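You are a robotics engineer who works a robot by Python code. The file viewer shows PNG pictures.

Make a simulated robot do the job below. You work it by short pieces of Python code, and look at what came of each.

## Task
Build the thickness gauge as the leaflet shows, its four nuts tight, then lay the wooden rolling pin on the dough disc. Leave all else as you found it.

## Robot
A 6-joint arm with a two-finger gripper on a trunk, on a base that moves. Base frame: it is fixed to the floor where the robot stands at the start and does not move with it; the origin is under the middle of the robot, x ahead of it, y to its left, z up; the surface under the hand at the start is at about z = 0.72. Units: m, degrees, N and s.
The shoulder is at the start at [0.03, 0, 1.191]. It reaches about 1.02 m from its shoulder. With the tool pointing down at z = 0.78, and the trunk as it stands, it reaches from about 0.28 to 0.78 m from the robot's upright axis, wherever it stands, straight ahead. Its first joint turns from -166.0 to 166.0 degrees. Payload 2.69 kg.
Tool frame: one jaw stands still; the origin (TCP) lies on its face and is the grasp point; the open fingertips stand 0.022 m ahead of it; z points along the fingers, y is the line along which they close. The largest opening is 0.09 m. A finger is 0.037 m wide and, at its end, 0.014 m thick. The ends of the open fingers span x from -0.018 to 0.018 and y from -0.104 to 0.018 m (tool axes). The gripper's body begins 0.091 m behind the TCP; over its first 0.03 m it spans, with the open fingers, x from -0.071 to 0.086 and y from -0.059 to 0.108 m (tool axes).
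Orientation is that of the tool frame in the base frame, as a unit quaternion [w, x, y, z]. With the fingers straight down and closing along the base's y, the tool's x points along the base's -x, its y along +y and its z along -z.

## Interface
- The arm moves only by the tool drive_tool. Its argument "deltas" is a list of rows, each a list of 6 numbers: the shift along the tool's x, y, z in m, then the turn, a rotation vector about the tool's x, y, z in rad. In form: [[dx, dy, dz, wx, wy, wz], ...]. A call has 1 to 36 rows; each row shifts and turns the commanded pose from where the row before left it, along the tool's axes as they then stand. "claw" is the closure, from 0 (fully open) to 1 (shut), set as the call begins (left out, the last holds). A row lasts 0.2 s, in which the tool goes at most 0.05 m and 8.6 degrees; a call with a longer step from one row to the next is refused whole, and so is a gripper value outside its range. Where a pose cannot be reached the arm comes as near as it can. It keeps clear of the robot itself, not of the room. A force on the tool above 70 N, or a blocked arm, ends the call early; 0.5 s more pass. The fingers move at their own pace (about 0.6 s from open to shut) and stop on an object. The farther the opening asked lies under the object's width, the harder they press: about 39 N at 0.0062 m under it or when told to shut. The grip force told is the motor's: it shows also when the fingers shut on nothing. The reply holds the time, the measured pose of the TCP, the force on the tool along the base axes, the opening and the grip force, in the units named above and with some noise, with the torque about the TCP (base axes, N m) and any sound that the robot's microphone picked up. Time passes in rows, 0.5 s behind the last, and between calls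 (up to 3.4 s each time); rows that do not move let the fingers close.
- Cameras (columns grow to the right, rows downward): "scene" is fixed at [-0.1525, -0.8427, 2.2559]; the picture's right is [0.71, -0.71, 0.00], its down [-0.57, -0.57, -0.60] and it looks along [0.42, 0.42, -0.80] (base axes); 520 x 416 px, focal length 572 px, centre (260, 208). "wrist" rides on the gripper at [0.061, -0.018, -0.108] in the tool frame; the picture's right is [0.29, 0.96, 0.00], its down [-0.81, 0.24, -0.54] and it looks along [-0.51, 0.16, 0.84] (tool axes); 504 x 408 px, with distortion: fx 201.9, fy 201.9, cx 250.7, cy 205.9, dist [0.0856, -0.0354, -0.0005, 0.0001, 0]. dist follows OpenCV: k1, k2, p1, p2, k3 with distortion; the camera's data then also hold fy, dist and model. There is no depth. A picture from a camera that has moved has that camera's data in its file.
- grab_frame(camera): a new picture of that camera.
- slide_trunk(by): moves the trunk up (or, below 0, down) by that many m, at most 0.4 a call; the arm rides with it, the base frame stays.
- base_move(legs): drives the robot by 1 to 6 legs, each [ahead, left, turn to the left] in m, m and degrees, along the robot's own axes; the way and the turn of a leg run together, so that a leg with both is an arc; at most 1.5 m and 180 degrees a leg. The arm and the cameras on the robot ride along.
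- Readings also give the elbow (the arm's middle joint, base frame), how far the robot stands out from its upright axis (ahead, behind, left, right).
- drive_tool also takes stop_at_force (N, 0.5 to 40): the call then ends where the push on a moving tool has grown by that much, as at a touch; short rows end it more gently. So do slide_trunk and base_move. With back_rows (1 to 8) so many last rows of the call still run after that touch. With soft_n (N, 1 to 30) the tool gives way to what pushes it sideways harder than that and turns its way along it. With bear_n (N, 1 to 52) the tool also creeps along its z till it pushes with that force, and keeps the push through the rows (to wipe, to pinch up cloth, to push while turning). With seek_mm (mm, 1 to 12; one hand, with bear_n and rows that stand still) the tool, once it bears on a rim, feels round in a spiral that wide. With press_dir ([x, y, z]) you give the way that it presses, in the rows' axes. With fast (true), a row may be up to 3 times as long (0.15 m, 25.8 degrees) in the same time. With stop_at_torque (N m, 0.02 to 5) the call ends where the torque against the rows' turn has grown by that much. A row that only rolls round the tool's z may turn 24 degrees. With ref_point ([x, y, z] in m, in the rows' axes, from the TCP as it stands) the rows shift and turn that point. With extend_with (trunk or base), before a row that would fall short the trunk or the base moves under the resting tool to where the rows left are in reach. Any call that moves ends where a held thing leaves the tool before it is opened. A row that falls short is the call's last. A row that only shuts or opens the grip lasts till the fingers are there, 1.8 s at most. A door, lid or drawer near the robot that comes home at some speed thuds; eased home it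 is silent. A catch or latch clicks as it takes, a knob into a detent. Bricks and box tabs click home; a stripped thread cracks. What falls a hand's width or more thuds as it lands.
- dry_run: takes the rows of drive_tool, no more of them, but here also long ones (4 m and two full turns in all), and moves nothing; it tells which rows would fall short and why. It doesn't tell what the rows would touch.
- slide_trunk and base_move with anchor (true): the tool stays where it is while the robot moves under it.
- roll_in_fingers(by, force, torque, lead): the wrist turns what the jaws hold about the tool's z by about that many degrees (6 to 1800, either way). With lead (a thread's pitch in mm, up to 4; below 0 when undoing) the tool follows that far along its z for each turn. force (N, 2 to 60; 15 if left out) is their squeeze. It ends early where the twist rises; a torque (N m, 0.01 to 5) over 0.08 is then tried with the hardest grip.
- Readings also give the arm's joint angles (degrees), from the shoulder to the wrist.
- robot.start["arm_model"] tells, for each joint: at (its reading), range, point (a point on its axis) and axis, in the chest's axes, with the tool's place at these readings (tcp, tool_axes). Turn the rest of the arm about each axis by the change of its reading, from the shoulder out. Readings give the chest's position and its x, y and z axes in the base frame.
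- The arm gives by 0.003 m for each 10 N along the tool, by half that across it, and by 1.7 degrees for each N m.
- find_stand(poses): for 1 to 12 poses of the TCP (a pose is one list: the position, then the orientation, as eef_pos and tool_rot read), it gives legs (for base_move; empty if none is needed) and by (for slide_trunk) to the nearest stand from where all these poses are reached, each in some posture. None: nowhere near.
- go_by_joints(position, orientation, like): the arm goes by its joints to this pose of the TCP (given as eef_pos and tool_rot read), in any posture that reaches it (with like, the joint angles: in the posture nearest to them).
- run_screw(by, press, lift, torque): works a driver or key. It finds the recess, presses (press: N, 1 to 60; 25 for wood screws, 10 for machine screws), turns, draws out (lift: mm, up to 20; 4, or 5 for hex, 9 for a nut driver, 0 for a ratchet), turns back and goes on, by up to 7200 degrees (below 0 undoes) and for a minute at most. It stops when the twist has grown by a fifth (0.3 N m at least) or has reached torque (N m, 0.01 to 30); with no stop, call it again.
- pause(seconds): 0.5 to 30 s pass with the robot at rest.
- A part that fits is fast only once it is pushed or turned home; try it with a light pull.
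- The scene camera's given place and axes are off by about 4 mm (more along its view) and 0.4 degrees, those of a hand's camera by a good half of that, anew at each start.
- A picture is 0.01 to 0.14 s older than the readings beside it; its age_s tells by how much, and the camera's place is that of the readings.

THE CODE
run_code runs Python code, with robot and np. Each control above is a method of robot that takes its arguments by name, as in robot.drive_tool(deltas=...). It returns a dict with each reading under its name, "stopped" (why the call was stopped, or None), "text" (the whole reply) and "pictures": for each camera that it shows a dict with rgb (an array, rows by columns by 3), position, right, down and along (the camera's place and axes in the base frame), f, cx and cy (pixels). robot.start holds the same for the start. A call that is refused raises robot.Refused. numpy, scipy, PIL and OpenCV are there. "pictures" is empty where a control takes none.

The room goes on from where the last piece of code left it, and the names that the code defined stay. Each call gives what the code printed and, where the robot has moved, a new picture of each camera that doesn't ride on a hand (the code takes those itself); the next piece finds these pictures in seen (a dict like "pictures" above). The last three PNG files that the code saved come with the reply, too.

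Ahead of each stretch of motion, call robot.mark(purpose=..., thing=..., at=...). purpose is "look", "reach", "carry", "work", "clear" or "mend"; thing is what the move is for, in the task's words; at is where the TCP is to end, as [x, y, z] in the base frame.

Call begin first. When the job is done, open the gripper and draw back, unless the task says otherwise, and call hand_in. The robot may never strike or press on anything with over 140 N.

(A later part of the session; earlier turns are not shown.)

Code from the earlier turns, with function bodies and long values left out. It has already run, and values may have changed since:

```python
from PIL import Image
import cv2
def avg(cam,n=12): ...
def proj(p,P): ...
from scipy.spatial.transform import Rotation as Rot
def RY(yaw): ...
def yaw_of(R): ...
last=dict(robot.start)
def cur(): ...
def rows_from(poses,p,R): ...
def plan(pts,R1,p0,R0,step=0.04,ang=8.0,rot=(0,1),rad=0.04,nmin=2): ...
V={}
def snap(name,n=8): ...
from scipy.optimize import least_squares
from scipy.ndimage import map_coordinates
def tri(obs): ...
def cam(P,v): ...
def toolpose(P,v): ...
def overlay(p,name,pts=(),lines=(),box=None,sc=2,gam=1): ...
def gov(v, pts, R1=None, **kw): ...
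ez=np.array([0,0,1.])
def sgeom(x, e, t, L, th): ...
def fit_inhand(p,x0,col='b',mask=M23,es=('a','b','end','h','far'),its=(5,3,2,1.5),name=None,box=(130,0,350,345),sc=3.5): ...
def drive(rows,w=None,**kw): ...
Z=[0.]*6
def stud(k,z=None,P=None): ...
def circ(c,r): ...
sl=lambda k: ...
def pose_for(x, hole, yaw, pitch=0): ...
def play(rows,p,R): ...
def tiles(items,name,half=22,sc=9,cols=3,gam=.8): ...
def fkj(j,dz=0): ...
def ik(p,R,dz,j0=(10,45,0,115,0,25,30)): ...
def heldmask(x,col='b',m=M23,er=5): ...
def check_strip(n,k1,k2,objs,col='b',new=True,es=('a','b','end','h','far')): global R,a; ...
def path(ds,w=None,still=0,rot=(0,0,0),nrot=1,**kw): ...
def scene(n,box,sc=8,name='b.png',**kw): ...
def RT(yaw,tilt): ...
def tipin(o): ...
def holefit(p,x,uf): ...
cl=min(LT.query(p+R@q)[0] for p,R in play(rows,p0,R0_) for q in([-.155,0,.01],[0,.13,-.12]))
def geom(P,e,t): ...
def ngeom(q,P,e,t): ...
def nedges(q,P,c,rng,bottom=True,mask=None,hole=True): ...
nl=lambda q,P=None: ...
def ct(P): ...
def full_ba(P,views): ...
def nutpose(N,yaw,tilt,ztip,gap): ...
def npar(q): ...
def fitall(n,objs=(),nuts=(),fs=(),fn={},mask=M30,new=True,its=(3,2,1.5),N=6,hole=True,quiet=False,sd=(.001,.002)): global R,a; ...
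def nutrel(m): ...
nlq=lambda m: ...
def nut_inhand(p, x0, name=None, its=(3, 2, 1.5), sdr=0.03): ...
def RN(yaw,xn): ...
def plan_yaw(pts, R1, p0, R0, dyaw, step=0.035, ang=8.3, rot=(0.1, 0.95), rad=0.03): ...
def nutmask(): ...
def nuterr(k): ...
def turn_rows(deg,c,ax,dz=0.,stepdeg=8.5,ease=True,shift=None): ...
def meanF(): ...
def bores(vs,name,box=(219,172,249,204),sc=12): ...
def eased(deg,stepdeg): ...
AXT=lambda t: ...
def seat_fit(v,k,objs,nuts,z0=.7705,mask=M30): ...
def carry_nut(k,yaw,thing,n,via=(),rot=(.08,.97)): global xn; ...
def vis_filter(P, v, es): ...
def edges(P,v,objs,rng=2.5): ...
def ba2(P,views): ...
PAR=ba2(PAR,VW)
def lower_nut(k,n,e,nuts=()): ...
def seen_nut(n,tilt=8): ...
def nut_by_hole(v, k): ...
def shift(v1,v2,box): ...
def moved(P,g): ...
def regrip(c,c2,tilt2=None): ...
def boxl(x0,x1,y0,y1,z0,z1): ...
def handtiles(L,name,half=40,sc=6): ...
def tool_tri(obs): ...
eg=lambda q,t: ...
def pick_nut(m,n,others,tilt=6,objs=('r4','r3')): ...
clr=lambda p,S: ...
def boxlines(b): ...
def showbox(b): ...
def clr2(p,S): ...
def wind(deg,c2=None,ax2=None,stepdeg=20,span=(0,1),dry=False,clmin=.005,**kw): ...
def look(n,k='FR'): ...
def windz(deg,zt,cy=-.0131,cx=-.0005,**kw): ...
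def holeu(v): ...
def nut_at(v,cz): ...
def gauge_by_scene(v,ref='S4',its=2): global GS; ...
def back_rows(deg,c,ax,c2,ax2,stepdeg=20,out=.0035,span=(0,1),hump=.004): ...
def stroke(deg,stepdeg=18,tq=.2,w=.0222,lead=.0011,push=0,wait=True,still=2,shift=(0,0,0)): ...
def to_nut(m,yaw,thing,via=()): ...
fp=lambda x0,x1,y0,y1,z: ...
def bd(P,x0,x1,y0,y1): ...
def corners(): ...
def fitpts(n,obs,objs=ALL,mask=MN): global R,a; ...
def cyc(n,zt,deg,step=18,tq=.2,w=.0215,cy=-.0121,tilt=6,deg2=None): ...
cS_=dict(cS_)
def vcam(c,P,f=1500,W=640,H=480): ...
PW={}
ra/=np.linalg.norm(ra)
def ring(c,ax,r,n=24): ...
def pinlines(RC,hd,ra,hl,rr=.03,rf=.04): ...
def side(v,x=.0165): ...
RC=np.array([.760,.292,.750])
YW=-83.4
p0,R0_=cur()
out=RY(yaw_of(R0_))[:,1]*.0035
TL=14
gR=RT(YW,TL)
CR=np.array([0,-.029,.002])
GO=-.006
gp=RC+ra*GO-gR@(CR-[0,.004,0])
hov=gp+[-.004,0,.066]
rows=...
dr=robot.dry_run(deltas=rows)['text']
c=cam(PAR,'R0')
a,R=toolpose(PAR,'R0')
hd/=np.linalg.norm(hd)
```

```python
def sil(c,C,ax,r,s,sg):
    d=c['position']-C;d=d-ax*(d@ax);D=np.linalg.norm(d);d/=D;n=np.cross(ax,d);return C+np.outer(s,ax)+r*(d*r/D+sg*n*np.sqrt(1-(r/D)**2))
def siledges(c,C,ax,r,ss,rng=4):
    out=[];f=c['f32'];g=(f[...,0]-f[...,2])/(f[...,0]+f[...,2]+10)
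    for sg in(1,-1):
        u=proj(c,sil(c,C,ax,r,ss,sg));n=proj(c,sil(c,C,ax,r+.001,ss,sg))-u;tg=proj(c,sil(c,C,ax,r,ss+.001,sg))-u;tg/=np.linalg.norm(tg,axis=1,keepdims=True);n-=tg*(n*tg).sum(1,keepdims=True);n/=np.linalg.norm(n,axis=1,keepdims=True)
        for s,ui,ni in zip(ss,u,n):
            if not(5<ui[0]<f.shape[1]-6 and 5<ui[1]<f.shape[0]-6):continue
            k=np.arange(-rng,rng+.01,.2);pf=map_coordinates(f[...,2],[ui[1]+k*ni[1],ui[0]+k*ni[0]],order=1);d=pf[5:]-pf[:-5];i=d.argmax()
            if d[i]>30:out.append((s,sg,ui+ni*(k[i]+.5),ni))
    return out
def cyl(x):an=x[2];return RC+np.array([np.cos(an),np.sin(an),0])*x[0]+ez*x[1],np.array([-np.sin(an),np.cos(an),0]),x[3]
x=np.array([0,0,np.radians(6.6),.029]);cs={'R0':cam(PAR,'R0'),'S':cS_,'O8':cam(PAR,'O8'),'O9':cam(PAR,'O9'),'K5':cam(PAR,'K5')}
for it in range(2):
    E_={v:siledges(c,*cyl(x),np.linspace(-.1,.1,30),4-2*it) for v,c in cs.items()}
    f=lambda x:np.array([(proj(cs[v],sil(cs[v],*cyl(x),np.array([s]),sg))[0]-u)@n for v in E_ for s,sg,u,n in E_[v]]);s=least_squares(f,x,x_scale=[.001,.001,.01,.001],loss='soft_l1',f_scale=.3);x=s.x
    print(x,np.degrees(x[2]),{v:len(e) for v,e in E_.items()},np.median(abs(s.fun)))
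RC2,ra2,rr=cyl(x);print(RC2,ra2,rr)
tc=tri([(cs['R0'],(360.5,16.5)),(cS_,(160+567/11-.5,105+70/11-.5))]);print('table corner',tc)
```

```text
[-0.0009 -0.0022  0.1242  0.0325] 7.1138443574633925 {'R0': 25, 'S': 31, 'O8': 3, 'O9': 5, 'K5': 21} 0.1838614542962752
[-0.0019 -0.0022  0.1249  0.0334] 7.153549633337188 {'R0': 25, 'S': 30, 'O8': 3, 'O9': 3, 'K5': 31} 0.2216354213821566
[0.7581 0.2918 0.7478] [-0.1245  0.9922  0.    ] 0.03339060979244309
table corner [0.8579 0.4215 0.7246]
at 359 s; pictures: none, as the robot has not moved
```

```python
def siledges(c,C,ax,r,ss,rng=4):
    out=[];f=c['f32'];g=(f[...,0]-f[...,2])
    for sg in(1,-1):
        u=proj(c,sil(c,C,ax,r,ss,sg));n=proj(c,sil(c,C,ax,r+.001,ss,sg))-u;tg=proj(c,sil(c,C,ax,r,ss+.001,sg))-u;tg/=np.linalg.norm(tg,axis=1,keepdims=True);n-=tg*(n*tg).sum(1,keepdims=True);n/=np.linalg.norm(n,axis=1,keepdims=True)
        for s,ui,ni in zip(ss,u,n):
            if not(5<ui[0]<f.shape[1]-6 and 5<ui[1]<f.shape[0]-6):continue
            k=np.arange(-rng,rng+.01,.2);pf=map_coordinates(g,[ui[1]+k*ni[1],ui[0]+k*ni[0]],order=1);d=pf[:-5]-pf[5:];i=d.argmax()
            if d[i]>14 and pf[0]-pf[-1]>28:out.append((s,sg,ui+ni*(k[i]+.5),ni))
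    return out
x=np.array([0,0,np.radians(6.6),.029])
for it in range(2):
    E_={v:siledges(c,*cyl(x),np.linspace(-.1,.1,30),4-it) for v,c in cs.items()}
    f=lambda x:np.array([(proj(cs[v],sil(cs[v],*cyl(x),np.array([s]),sg))[0]-u)@n for v in E_ for s,sg,u,n in E_[v]]);s=least_squares(f,x,x_scale=[.001,.001,.01,.001],loss='soft_l1',f_scale=.3);x=s.x
    print(x,np.degrees(x[2]),{v:(sum(q[1]>0 for q in e),sum(q[1]<0 for q in e)) for v,e in E_.items()},np.median(abs(s.fun)))
RC2,ra2,rr=cyl(x);print(RC2,ra2,rr)
overlay(cs['R0'],'a.png',lines=[sil(cs['R0'],RC2,ra2,rr,np.linspace(-.112,.112,9),sg) for sg in(1,-1)],box=(120,0,320,270),sc=4)
```

```text
[ 0.0013 -0.0001  0.1221  0.0294] 6.994179470329023 {'R0': (26, 9), 'S': (30, 28), 'O8': (30, 0), 'O9': (30, 0), 'K5': (30, 0)} 0.4201806601466273
[ 0.0013 -0.      0.1223  0.0294] 7.008730546450073 {'R0': (26, 9), 'S': (30, 28), 'O8': (30, 0), 'O9': (30, 0), 'K5': (30, 0)} 0.4103518243580267
[0.7613 0.2922 0.75  ] [-0.122   0.9925  0.    ] 0.029353133966496994
at 359 s; pictures: a.png
```

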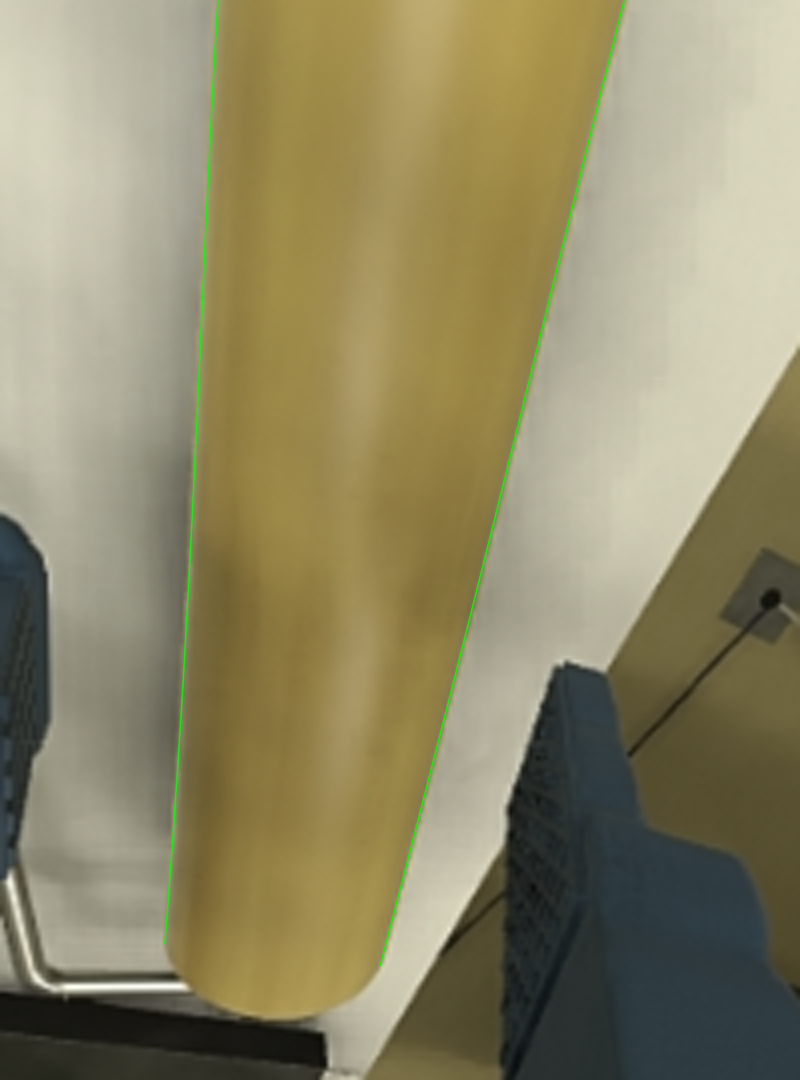

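```python
RC,ra=RC2,ra2;YW=-83.0;gR=RT(YW,TL);CR=np.array([0,-rr,.002]);gp=RC+ra*GO-gR@(CR-[0,.0015,0])
rows=plan([gp+[.001,0,.025],gp],gR,a,R,step=.005,rot=(0,.5),rad=.015);print(len(rows),robot.dry_run(deltas=rows)['text'])
drive(rows+[Z,Z],stop_at_force=7)
def rollerin(n,c0,ss=np.linspace(.025,.08,20),r=None,name='a.png'):
    C=dict(ct(PAR));C['f32']=V[n]['f32'];C['rgb']=V[n]['rgb'];cy=lambda x:(np.array([0,x[0],x[1]]),np.array([1,x[2],x[3]])/np.linalg.norm([1,x[2],x[3]]),rr);x=np.r_[c0[1:3],0,0];x0=x.copy()
    for rng in(8,3):
        E=siledges(C,*cy(x),ss,rng);s=least_squares(lambda x:np.r_[(x-x0)/[.003,.002,.03,.01],[(proj(C,sil(C,*cy(x),np.array([s]),sg))[0]-u)@n/1. for s,sg,u,n in E]],x,x_scale=[.001,.001,.01,.01],loss='soft_l1');x=s.x
    print(n,'roller in tool',(x[:2]*1e3).round(1),np.degrees(x[2:]).round(2),len(E));overlay(C,name,lines=[sil(C,*cy(x),np.linspace(-.105,.118,19),sg) for sg in(1,-1)],sc=2,gam=.8);return x
snap('R1');a,R=toolpose(PAR,'R1');print(R.T@(RC-a),last['joint angles']);xr=rollerin('R1',R.T@(RC-a))
```

```text
16 every row is in reach
t 363.1 pos [0.7926, 0.2899, 0.7597] yaw -83.18 zax [0.2399 0.0339] F [-0.2, -0.6, -0.6] T [0.0, -0.01, 0.01] w 0.074 0.1 stop None
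    ['mean force: [0.15, 0.02, 0.15]', "joints allow a turn about the tool's z of: [60.0, -270.0]"]
[ 0.0054 -0.0312  0.001 ] [-21.8, 68.1, 0.0, 42.5, -4.0, 55.7, 106.8]
R1 roller in tool [-31.    0.4] [-0.14 -0.04] 12
at 363 s; pictures: scene, a.png
```

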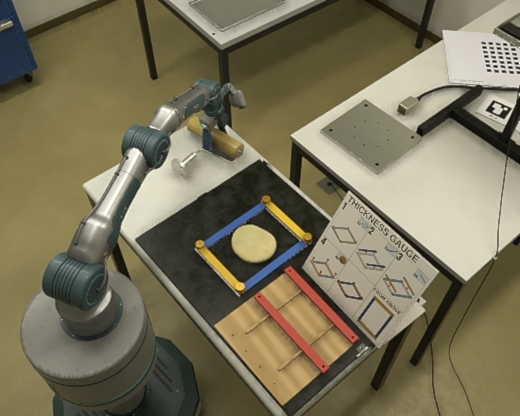

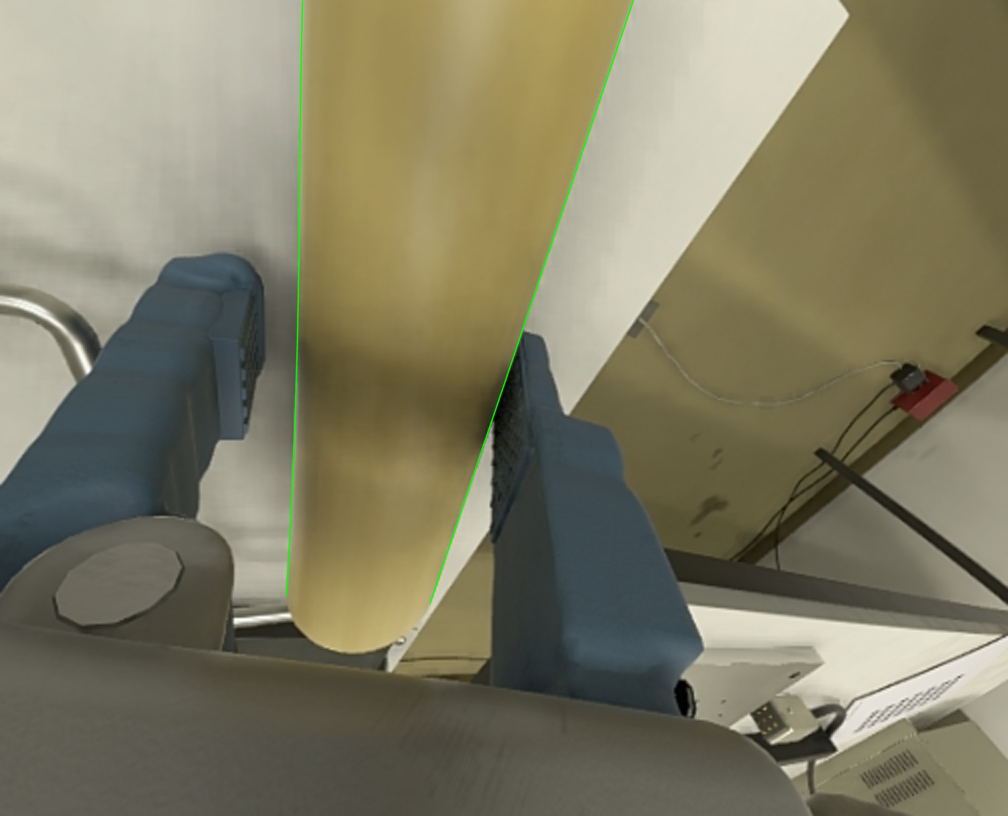

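```python
drive([[0,-.001,0,0,0,0],Z,Z],w=.045)
snap('R2');a,R=toolpose(PAR,'R2');xr=rollerin('R2',np.array([0,-rr,.001]),name='b.png')
if .055<last['gripper_width']<.068 and last['finger_force']>30:
    robot.mark(purpose='carry',thing='wooden rolling pin',at=[0.603,-0.13,0.792])
    path([[0,0,.003],[-.0005,0,.009],[-.001,0,.016]],still=2)
    snap('R3',4);xr=rollerin('R3',np.array([0,-rr,.001]))
```

```text
t 363.8 pos [0.7907, 0.2915, 0.7613] yaw -82.54 zax [0.2369 0.0351] F [0.1, 0.4, 0.9] T [0.0, 0.0, -0.01] w 0.0601 38.8 stop None
    ['mean force: [-0.77, 0.21, 0.45]', "joints allow a turn about the tool's z of: [60.0, -270.0]"]
R2 roller in tool [-29.5   0.8] [0.25 0.06] 14
t 365.0 pos [0.7885, 0.2925, 0.7745] yaw -82.38 zax [0.2422 0.0358] F [-0.8, -0.6, -6.0] T [-0.02, -0.12, 0.09] w 0.0601 38.6 stop None
    ['mean force: [-0.07, -0.26, -4.41]', "joints allow a turn about the tool's z of: [60.0, -270.0]"]
R3 roller in tool [-29.5   0.8] [0.26 0.04] 15
at 365 s; pictures: scene, b.png, a.png
```

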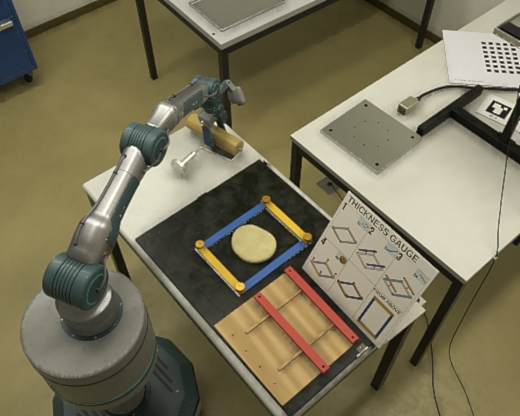

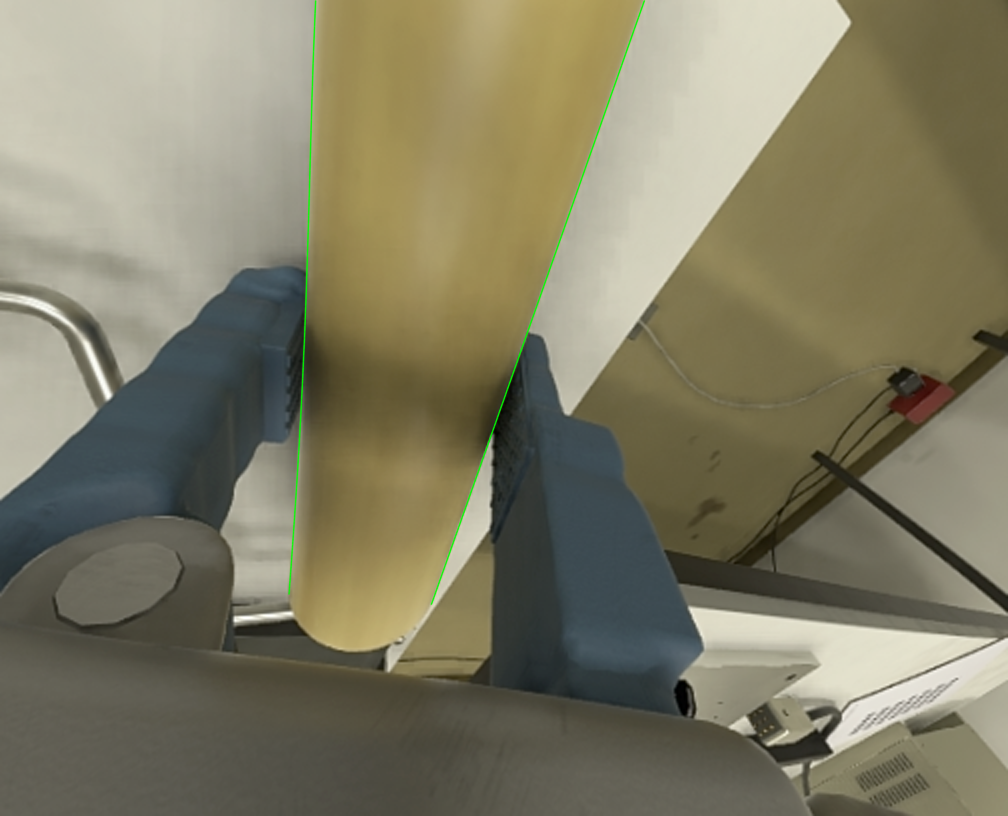

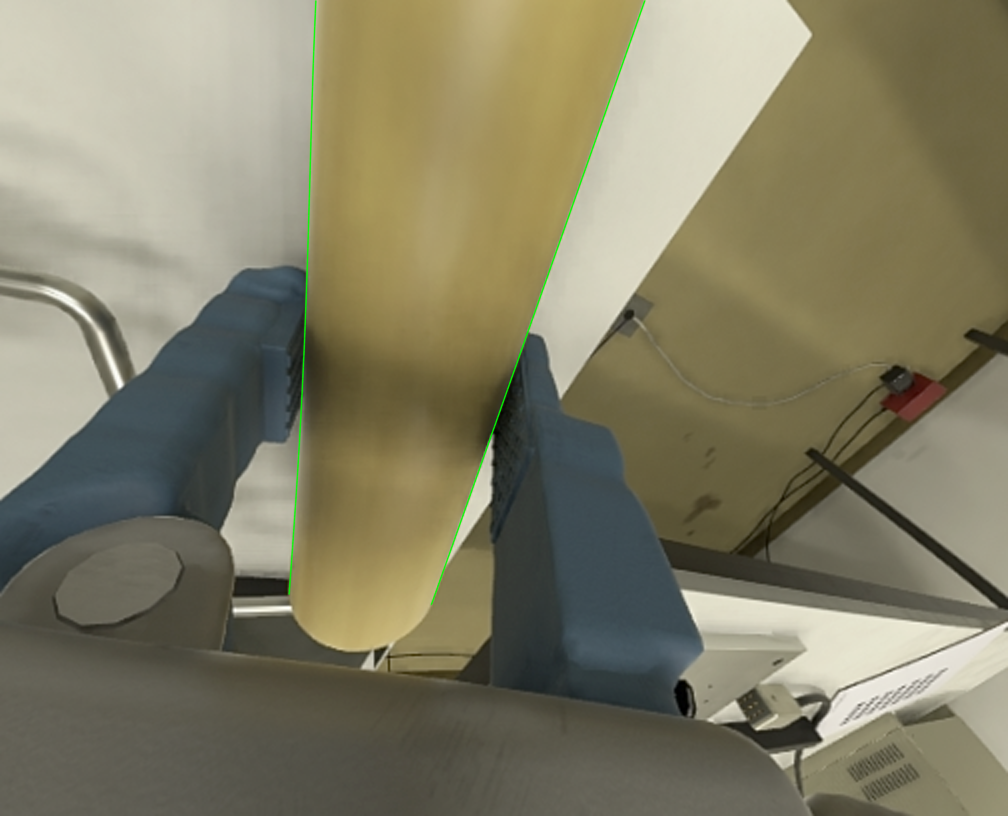

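```python
hd=np.array([np.cos(np.radians(7)),np.sin(np.radians(7)),-.026]);hd/=np.linalg.norm(hd);FC=PW['flange'].copy()
CS=np.array([0,-.011,-.005]);gR=RY(7);gp=FC+hd*(.014+.0185+.002)-gR@(CS-[0,.003,0]);hov=gp+hd*.004;hov[2]=.822
robot.mark(purpose='mend',thing='wooden rolling pin',at=[0.7907,0.2915,0.7613])
path([[.0005,0,-.006],[.001,0,-.011],[.001,0,-.0145],[.001,0,-.016]],still=2)
assert meanF()[2]>-1.8
p0,R0_=cur();out=R0_[:,1]*.0025+[0,0,.002]
rows=[Z]+rows_from([(p0+out,R0_)],p0,R0_)+plan([p0+out+[0,0,.08],hov+[.02,0,.012],hov],gR,p0+out,R0_,step=.03,ang=8.5,rot=(.25,.98),rad=.025)
dr=robot.dry_run(deltas=rows)['text'];print(len(rows),dr);assert'every row'in dr
JP=np.array([[x_,y_,z_] for x_ in(-.0185,.0185) for y_,z_ in((0,.022),(.018,.022),(-.074,0),(-.083,.012),(-.092,.005))])
def rdist(P):d=P-RC;return np.linalg.norm(d-np.outer(d@ra,ra),axis=1).min()-rr
cl=[round(rdist(p+JP@S.T)*1e3) for p,S in play(np.array(rows),p0,R0_)];print(cl);assert min(cl[1:])>=2
robot.mark(purpose='reach',thing='wooden rolling pin',at=[float(v) for v in gp])
drive(rows+[Z,Z],w=.074)
snap('R4',12);c=cam(PAR,'R4');a,R=toolpose(PAR,'R4')
def hl_(F,hd,rf=.035,tf=.014,rs=.011):return[ring(F,hd,rf),ring(F+hd*tf,hd,rf),ring(F+hd*.086,hd,rs),np.array([F,F+hd*.195])]
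overlay(c,'a.png',lines=hl_(FC,hd),sc=2,gam=1);overlay(c,'b.png',box=(130,100,330,330),sc=5,gam=1.3)
```

```text
t 366.3 pos [0.7908, 0.2908, 0.7593] yaw -83.00 zax [0.2396 0.037 ] F [-0.3, 0.6, -5.2] T [0.08, -0.12, -0.05] w 0.0601 38.8 stop None
    ['mean force: [0.69, 0.24, -4.35]', "joints allow a turn about the tool's z of: [60.0, -280.0]"]
Traceback (most recent call last):
  File "code163", line 5, in <module>
    assert meanF()[2]>-1.8
           ^^^^^^^^^^^^^^^
AssertionError
at 366 s; pictures: scene
```

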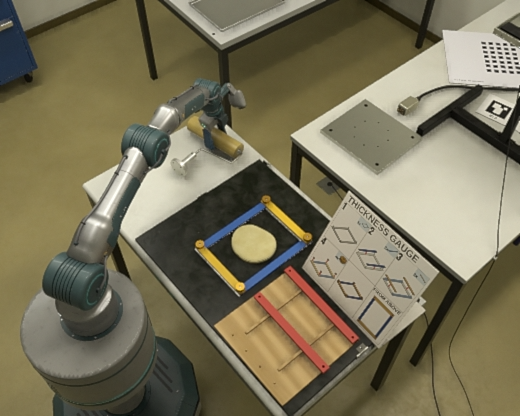

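```python
path([[0,0,-.001],[0,0,-.002],[0,0,-.0027]],still=2)
assert meanF()[2]>-2.5
p0,R0_=cur();out=R0_[:,1]*.0025+[0,0,.003]
rows=[Z]+rows_from([(p0+out,R0_)],p0,R0_)+plan([p0+out+[0,0,.08],hov+[.02,0,.012],hov],gR,p0+out,R0_,step=.03,ang=8.5,rot=(.25,.98),rad=.025)
dr=robot.dry_run(deltas=rows)['text'];print(len(rows),dr);assert'every row'in dr
JP=np.array([[x_,y_,z_] for x_ in(-.0185,.0185) for y_,z_ in((0,.022),(.018,.022),(-.074,0),(-.083,.012),(-.092,.005))])
def rdist(P):d=P-RC;return np.linalg.norm(d-np.outer(d@ra,ra),axis=1).min()-rr
cl=[round(rdist(p+JP@S.T)*1e3) for p,S in play(np.array(rows),p0,R0_)];print(cl);assert min(cl[1:])>=2
robot.mark(purpose='reach',thing='wooden rolling pin',at=[float(v) for v in gp])
drive(rows+[Z,Z],w=.074)
snap('R4',12);c=cam(PAR,'R4');a,R=toolpose(PAR,'R4')
def hl_(F,hd,rf=.035,tf=.014,rs=.011):return[ring(F,hd,rf),ring(F+hd*tf,hd,rf),ring(F+hd*.086,hd,rs),np.array([F,F+hd*.195])]
overlay(c,'a.png',lines=hl_(FC,hd),sc=2,gam=1);overlay(c,'b.png',box=(130,40,330,270),sc=5,gam=1.3)
```

```text
t 367.4 pos [0.7903, 0.2907, 0.7591] yaw -82.85 zax [0.2356 0.0357] F [1.2, 1.1, 2.3] T [-0.36, 0.02, -0.26] w 0.0601 39.4 stop None
    ['mean force: [0.52, 1.17, 1.53]', "joints allow a turn about the tool's z of: [60.0, -280.0]"]
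19 every row is in reach
[7, 8, 7, 9, 17, 29, 40, 41, 40, 40, 42, 45, 52, 62, 75, 89, 104, 115, 119]
t 372.9 pos [0.6009, 0.288, 0.8204] yaw 6.88 zax [ 0.0061 -0.0016] F [0.5, -0.5, -0.4] T [0.01, -0.01, -0.03] w 0.0739 0.0 stop None
    ['mean force: [-0.12, -0.04, -0.38]', "joints allow a turn about the tool's z of: [150.0, -190.0]"]
at 373 s; pictures: scene, a.png, b.png
```

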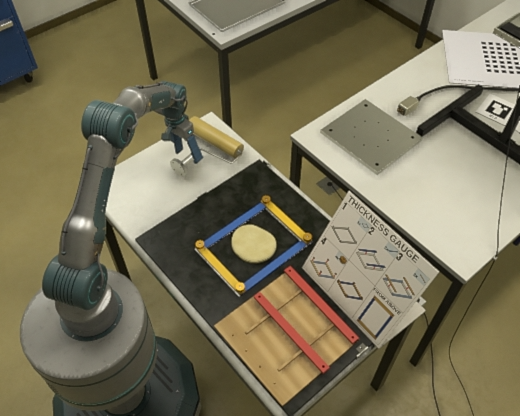

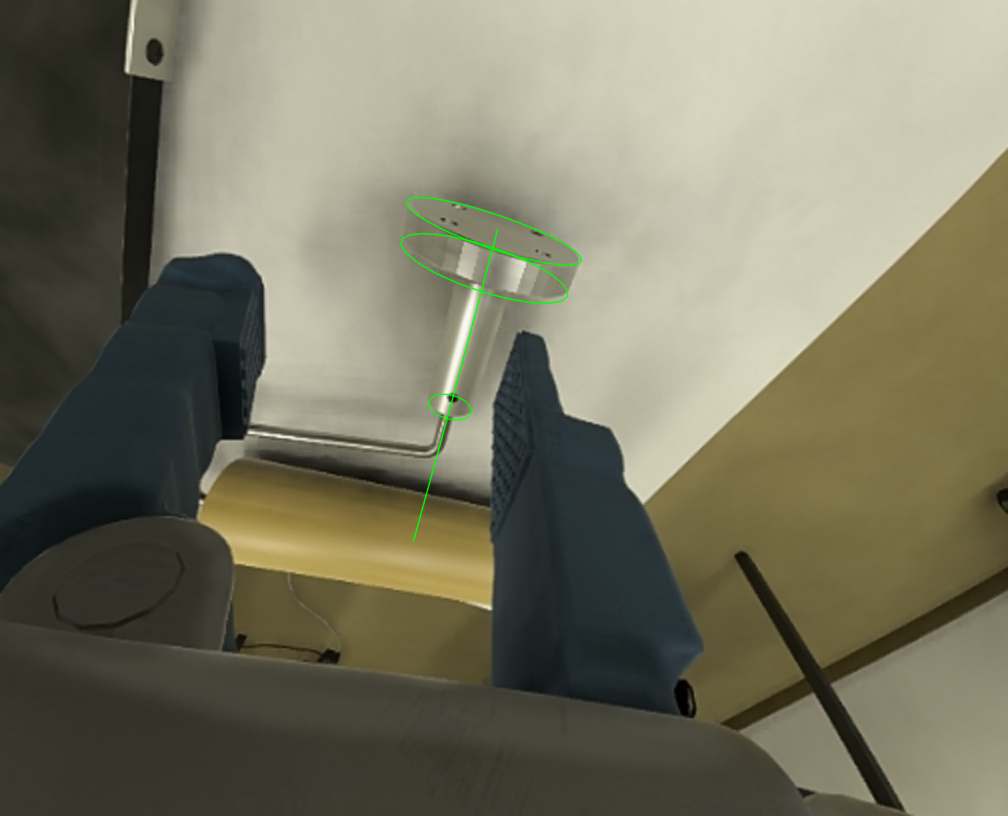

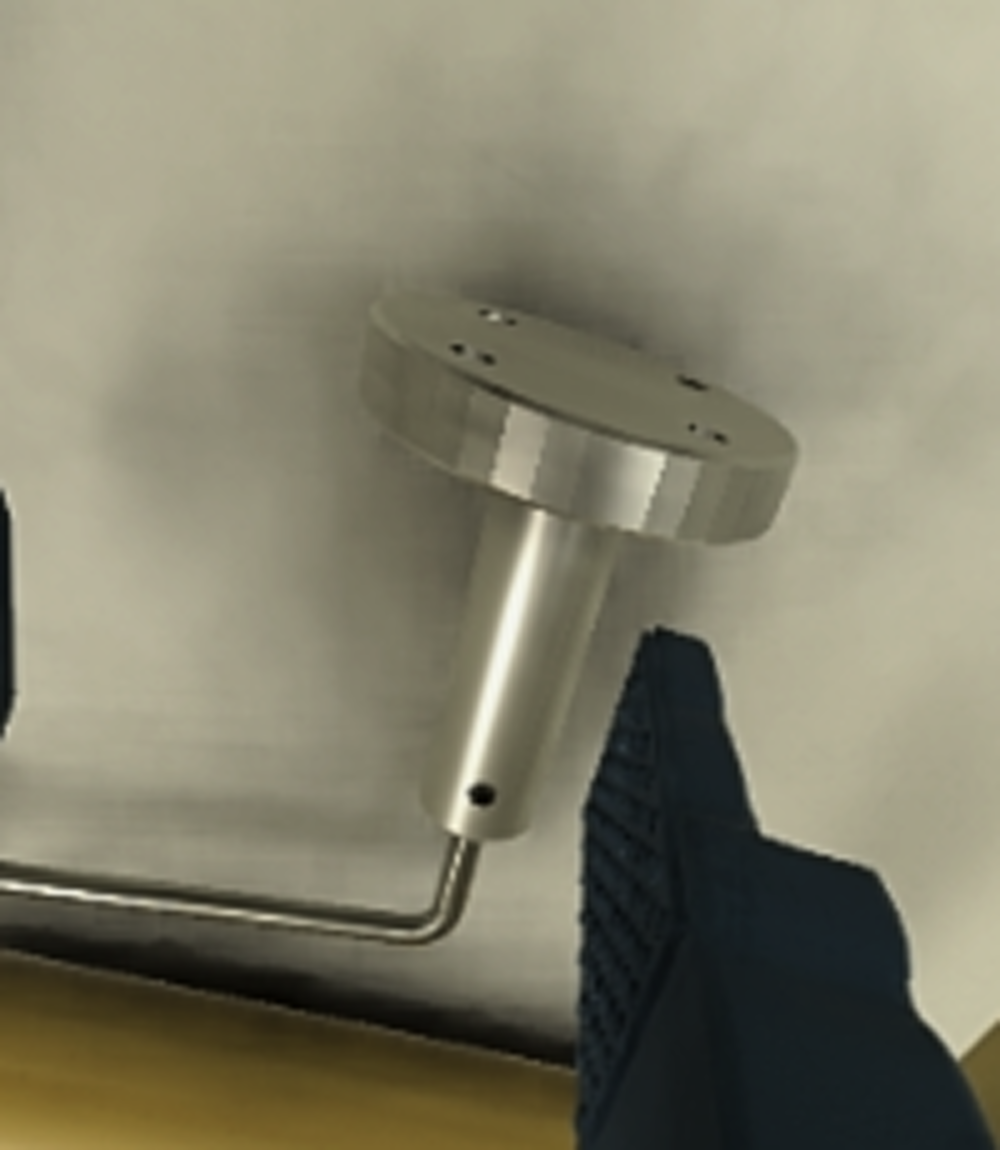

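```python
up=np.cross(hd,np.cross(ez,hd));up/=np.linalg.norm(up);rim=FC+hd*.0138+up*.035;print(R.T@(rim-a),R.T@(FC+hd*.035-a))
gp=FC+hd*(.0138+.001+.0185+.002)-gR@(CS-[0,.0025,0]);hx=hd*[1,1,0]
rows=plan([gp+hx*.0035+[0,.001,.055],gp+hx*.0025+[0,.001,.02],gp],gR,a,R,step=.0055,rot=(0,.3),rad=.01);print(len(rows),robot.dry_run(deltas=rows)['text'])
print([(S.T@(rim-p)*1e3).round()[[0,2]].tolist() for p,S in play(np.array(rows),a,R)])
drive(rows+[Z,Z],w=.04,stop_at_force=6)
snap('R5',12);c=cam(PAR,'R5');a,R=toolpose(PAR,'R5');print(R.T@(rim-a),R.T@(FC+hd*.035-a))
overlay(c,'a.png',lines=hl_(FC,hd),sc=2,gam=.8);overlay(c,'b.png',box=(130,40,330,270),sc=5,gam=.8)
```

```text
[ 0.0235 -0.0134  0.0278] [ 0.0034 -0.0134  0.0635]
15 every row is in reach
[[24.0, 26.0], [24.0, 22.0], [24.0, 17.0], [24.0, 12.0], [24.0, 6.0], [24.0, 1.0], [24.0, -4.0], [24.0, -9.0], [23.0, -14.0], [23.0, -19.0], [23.0, -24.0], [22.0, -29.0], [21.0, -34.0], [21.0, -39.0], [21.0, -41.0]]
t 376.5 pos [0.5992, 0.2878, 0.7499] yaw 7.00 zax [-0.0041  0.0018] F [-0.2, -0.5, -0.2] T [-0.04, 0.02, 0.0] w 0.0398 0.1 stop None
    ['mean force: [-0.26, -0.25, -0.12]', "joints allow a turn about the tool's z of: [150.0, -190.0]"]
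[ 0.0218 -0.0135 -0.0383] [ 0.0013 -0.0135 -0.0028]
at 377 s; pictures: scene, a.png, b.png
```

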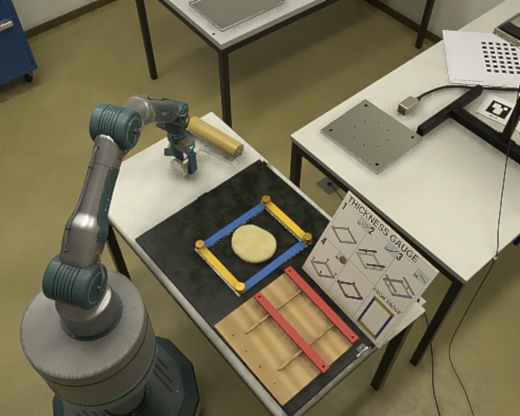

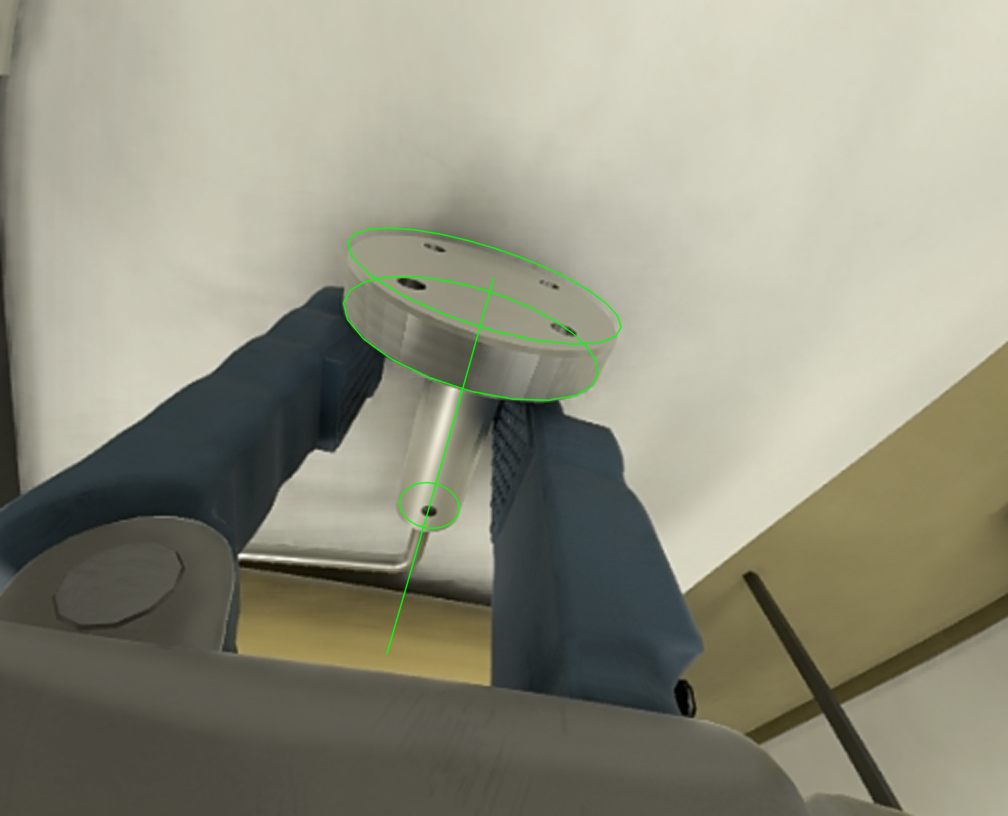

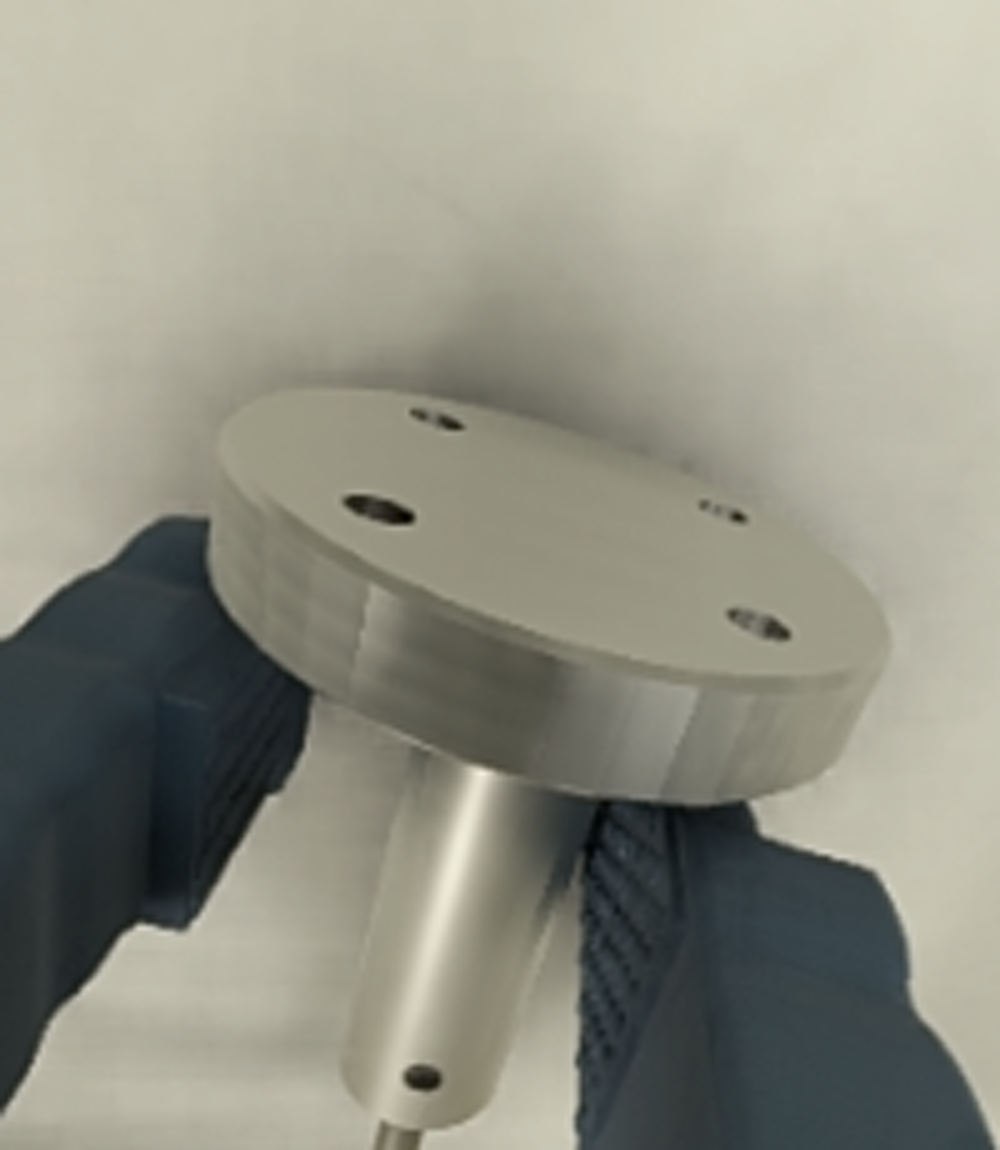

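```python
drive([[.002,-.0021,.001,0,0,0],Z,Z,Z],w=.013)
snap('R6',6);a6,R6=toolpose(PAR,'R6');overlay(V['R6'],'b.png',sc=2,gam=.8)
if .018<last['gripper_width']<.026 and last['finger_force']>30:
    robot.mark(purpose='carry',thing='wooden rolling pin',at=[0.413,-0.135,0.786])
    path([[0,0,.004],[0,0,.012],[0,0,.022],[0,0,.03]],still=2)
    snap('R7',4);overlay(V['R7'],'a.png',sc=2,gam=.8)
```

```text
t 378.2 pos [0.5968, 0.2841, 0.7494] yaw 6.65 zax [-0.004  -0.0002] F [0.6, -0.6, 0.0] T [0.15, 0.15, -0.03] w 0.0184 38.6 stop None
    ['mean force: [0.16, -0.3, 0.08]', "joints allow a turn about the tool's z of: [150.0, -190.0]"]
t 379.8 pos [0.5981, 0.2846, 0.7791] yaw 7.00 zax [-0.01   -0.0006] F [0.1, -0.6, -8.0] T [0.02, 0.76, 0.0] w 0.0184 39.0 stop None
    ['mean force: [0.44, -0.26, -7.37]', "joints allow a turn about the tool's z of: [150.0, -190.0]"]
at 380 s; pictures: scene, b.png, a.png
```

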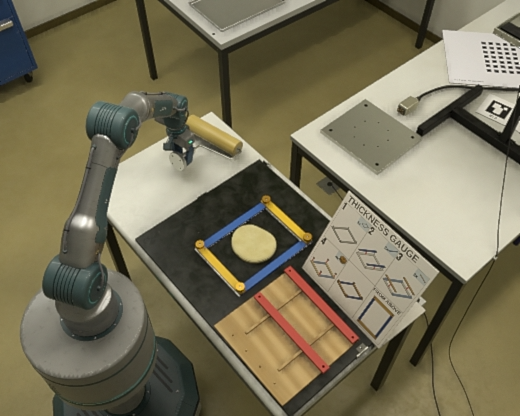

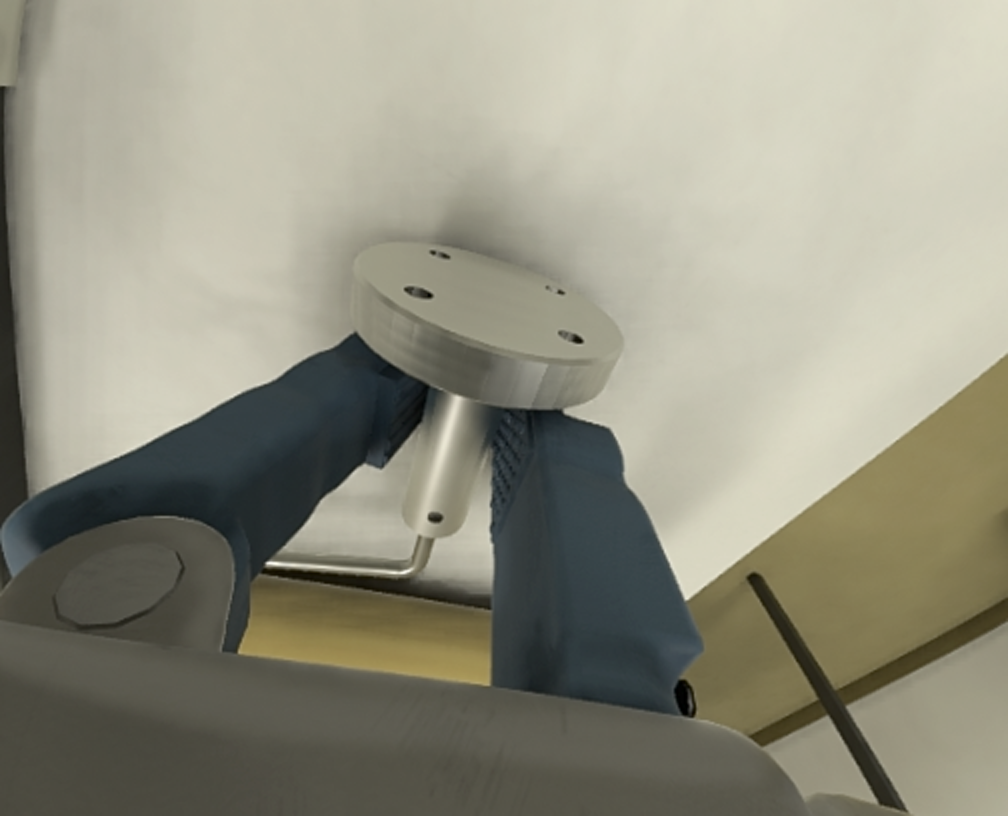

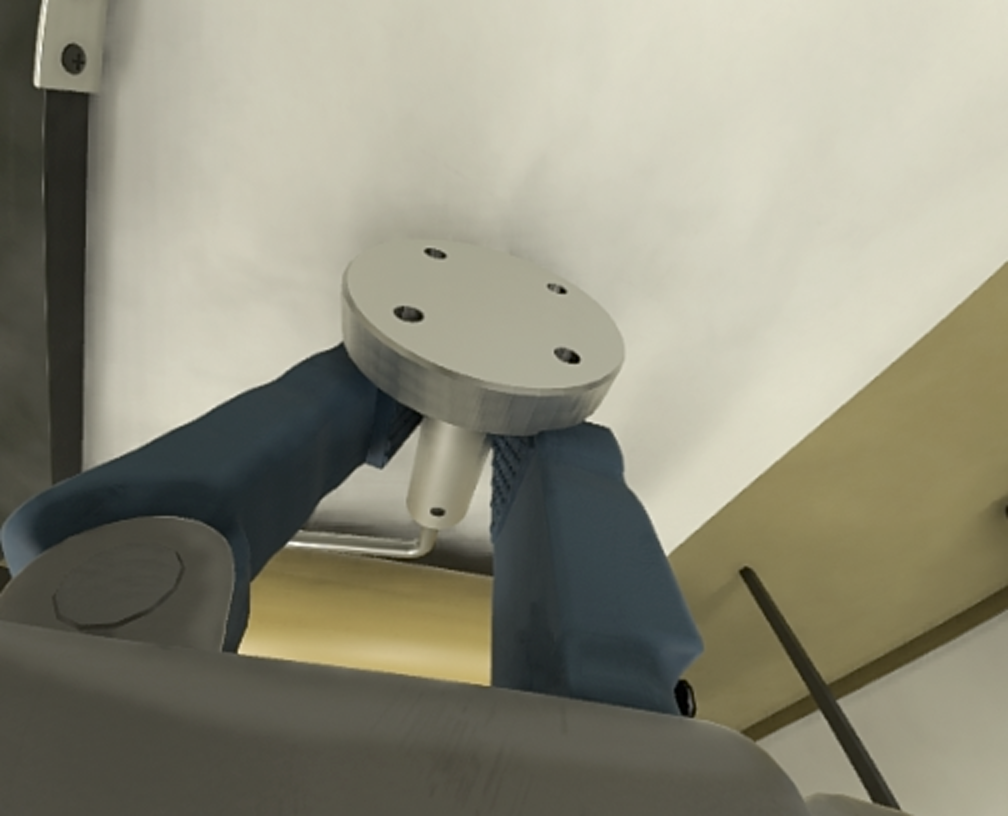

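```python
def dark(v,u,r=9):
    g=V[v]['f32'].mean(2);u=np.round(u).astype(int);w=g[u[1]-r+2:u[1]+r-1,u[0]-r:u[0]+r+1];m=np.clip(np.median(w)*.8-w,0,None);m=np.minimum(m,15);yy,xx=np.mgrid[:w.shape[0],:w.shape[1]];return np.array([(m*xx).sum()/m.sum()+u[0]-r,(m*yy).sum()/m.sum()+u[1]-r+2])
PX={'R5':[(435,247),(549.5,285),(411.5,284),(563.5,329),(428.5,511)],'R6':[(440,254.5),(555,290),(418.5,292.5),(571.5,337),(435,517)],'R7':[(435.5,253),(557,288.5),(408.5,314),(567,355.5),(437.5,511.5)]}
WR={'R5':[(250,557),(380,567)],'R6':[(275,564),(385,574)],'R7':[(300,542),(395,551)]}
PM=np.array([[0,-.0177,-.0177],[0,.0177,-.0177],[0,-.0177,.0177],[0,.0177,.0177],[.076,0,.011]]);WM=np.array([[.120,0,0],[.141,-.129,0]])
def pinpose(v,x0,cal=False,name=None):
    C=dict(ct(PAR));C['f32']=V[v]['f32'];C['rgb']=V[v]['rgb'];U=(np.array(PX[v])+.5)/2-.5;Wp=(np.array(WR[v])+.5)/2-.5;B0=np.diag([-1.,1,-1]);x=np.array(x0,float);E=[]
    pose=lambda x:(x[:3],Rot.from_rotvec(x[3:6]).as_matrix()@B0)
    for it in range(3):
        def f(x):
            o,S=pose(x);wl=proj(C,o+np.linspace(WM[0],WM[1],60)@S.T)[::-1];cy=(o+S@[.196,0,0],S[:,1],rr)
            return np.r_[(proj(C,o+PM@S.T)-U).ravel(),np.interp(Wp[:,0],wl[:,0],wl[:,1])-Wp[:,1],[(proj(C,sil(C,*cy,np.array([s]),sg))[0]-u)@n*.4 for s,sg,u,n in E]]
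        s=least_squares(f,x,x_scale=[.001]*3+[.01]*3,loss='soft_l1');x=s.x;o,S=pose(x);E=siledges(C,o+S@[.196,0,0],S[:,1],rr,np.linspace(-.06,.04,15),4)
    print(v,(x[:3]*1e3).round(1),np.degrees(x[3:]).round(2),s.fun[:12].round(1),len(E))
    if name:overlay(C,name,pts=list(o+PM@S.T),lines=[o+WM@S.T,ring(o,S[:,0],.035)]+[sil(C,o+S@[.196,0,0],S[:,1],rr,np.linspace(-.112,.112,9),sg) for sg in(1,-1)],sc=2,gam=.8)
    return x,o,S
def pinw(o,S,a,R):
    F=a+R@o;Sw=R@S;print('   flange',F,'roller ends',F+Sw@[.196,-.112,0],F+Sw@[.196,.112,0],'pitch %.1f roll %.1f yaw %.1f'%(np.degrees(np.arcsin(Sw[2,0])),np.degrees(np.arcsin(Sw[2,1])),np.degrees(np.arctan2(Sw[1,0],Sw[0,0]))));return F,Sw
for v in('R5','R6','R7'):
    xp,o,S=pinpose(v,[.035,-.011,-.004,0,0,0],name='a.png');pinw(o,S,*toolpose(PAR,v))
V['S38']=avg('scene',10);a,R=toolpose(PAR,'R7');F,Sw=pinw(o,S,a,R)
def pl(F,Sw):return [ring(F+Sw@[.196,s*.112,0],Sw[:,1],rr) for s in(-1,1)]+[ring(F,Sw[:,0],.035),F+WM@Sw.T]
overlay(cam(PAR,'S38'),'b.png',lines=pl(F,Sw),box=(160,105,260,185),sc=10)
```

```text
R5 [ 34.8 -13.3  -4.3] [0.03 0.67 0.17] [-0.5  0.8 -0.1  0.1  0.  -0.5  0.4 -0.2 -0.   1.5 -0.2 -1.1] 0
   flange [0.5673 0.2699 0.7557] roller ends [0.7751 0.1818 0.7526] [0.7487 0.4042 0.7528] pitch -0.9 roll 0.0 yaw 6.8
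R6 [ 34.  -11.4  -5.8] [ 0.02  0.72 -0.27] [-0.3  0.4  0.   0.3  0.  -0.2  0.2 -0.4 -0.1  1.7  0.  -1.8] 0
   flange [0.5654 0.2692 0.755 ] roller ends [0.7737 0.1822 0.752 ] [0.7461 0.4045 0.7519] pitch -0.9 roll -0.0 yaw 7.1
R7 [ 33.2 -12.2 -11. ] [ 0.03  8.16 -1.23] [-0.3  0.4 -0.   0.2 -0.1 -0.3  0.3 -0.2 -0.1  0.8  0.  -1. ] 0
   flange [0.5656 0.2684 0.7895] roller ends [0.7735 0.1856 0.7601] [0.7412 0.4072 0.7603] pitch -8.6 roll 0.0 yaw 8.3
   flange [0.5656 0.2684 0.7895] roller ends [0.7735 0.1856 0.7601] [0.7412 0.4072 0.7603] pitch -8.6 roll 0.0 yaw 8.3
at 380 s; pictures: a.png, b.png
```

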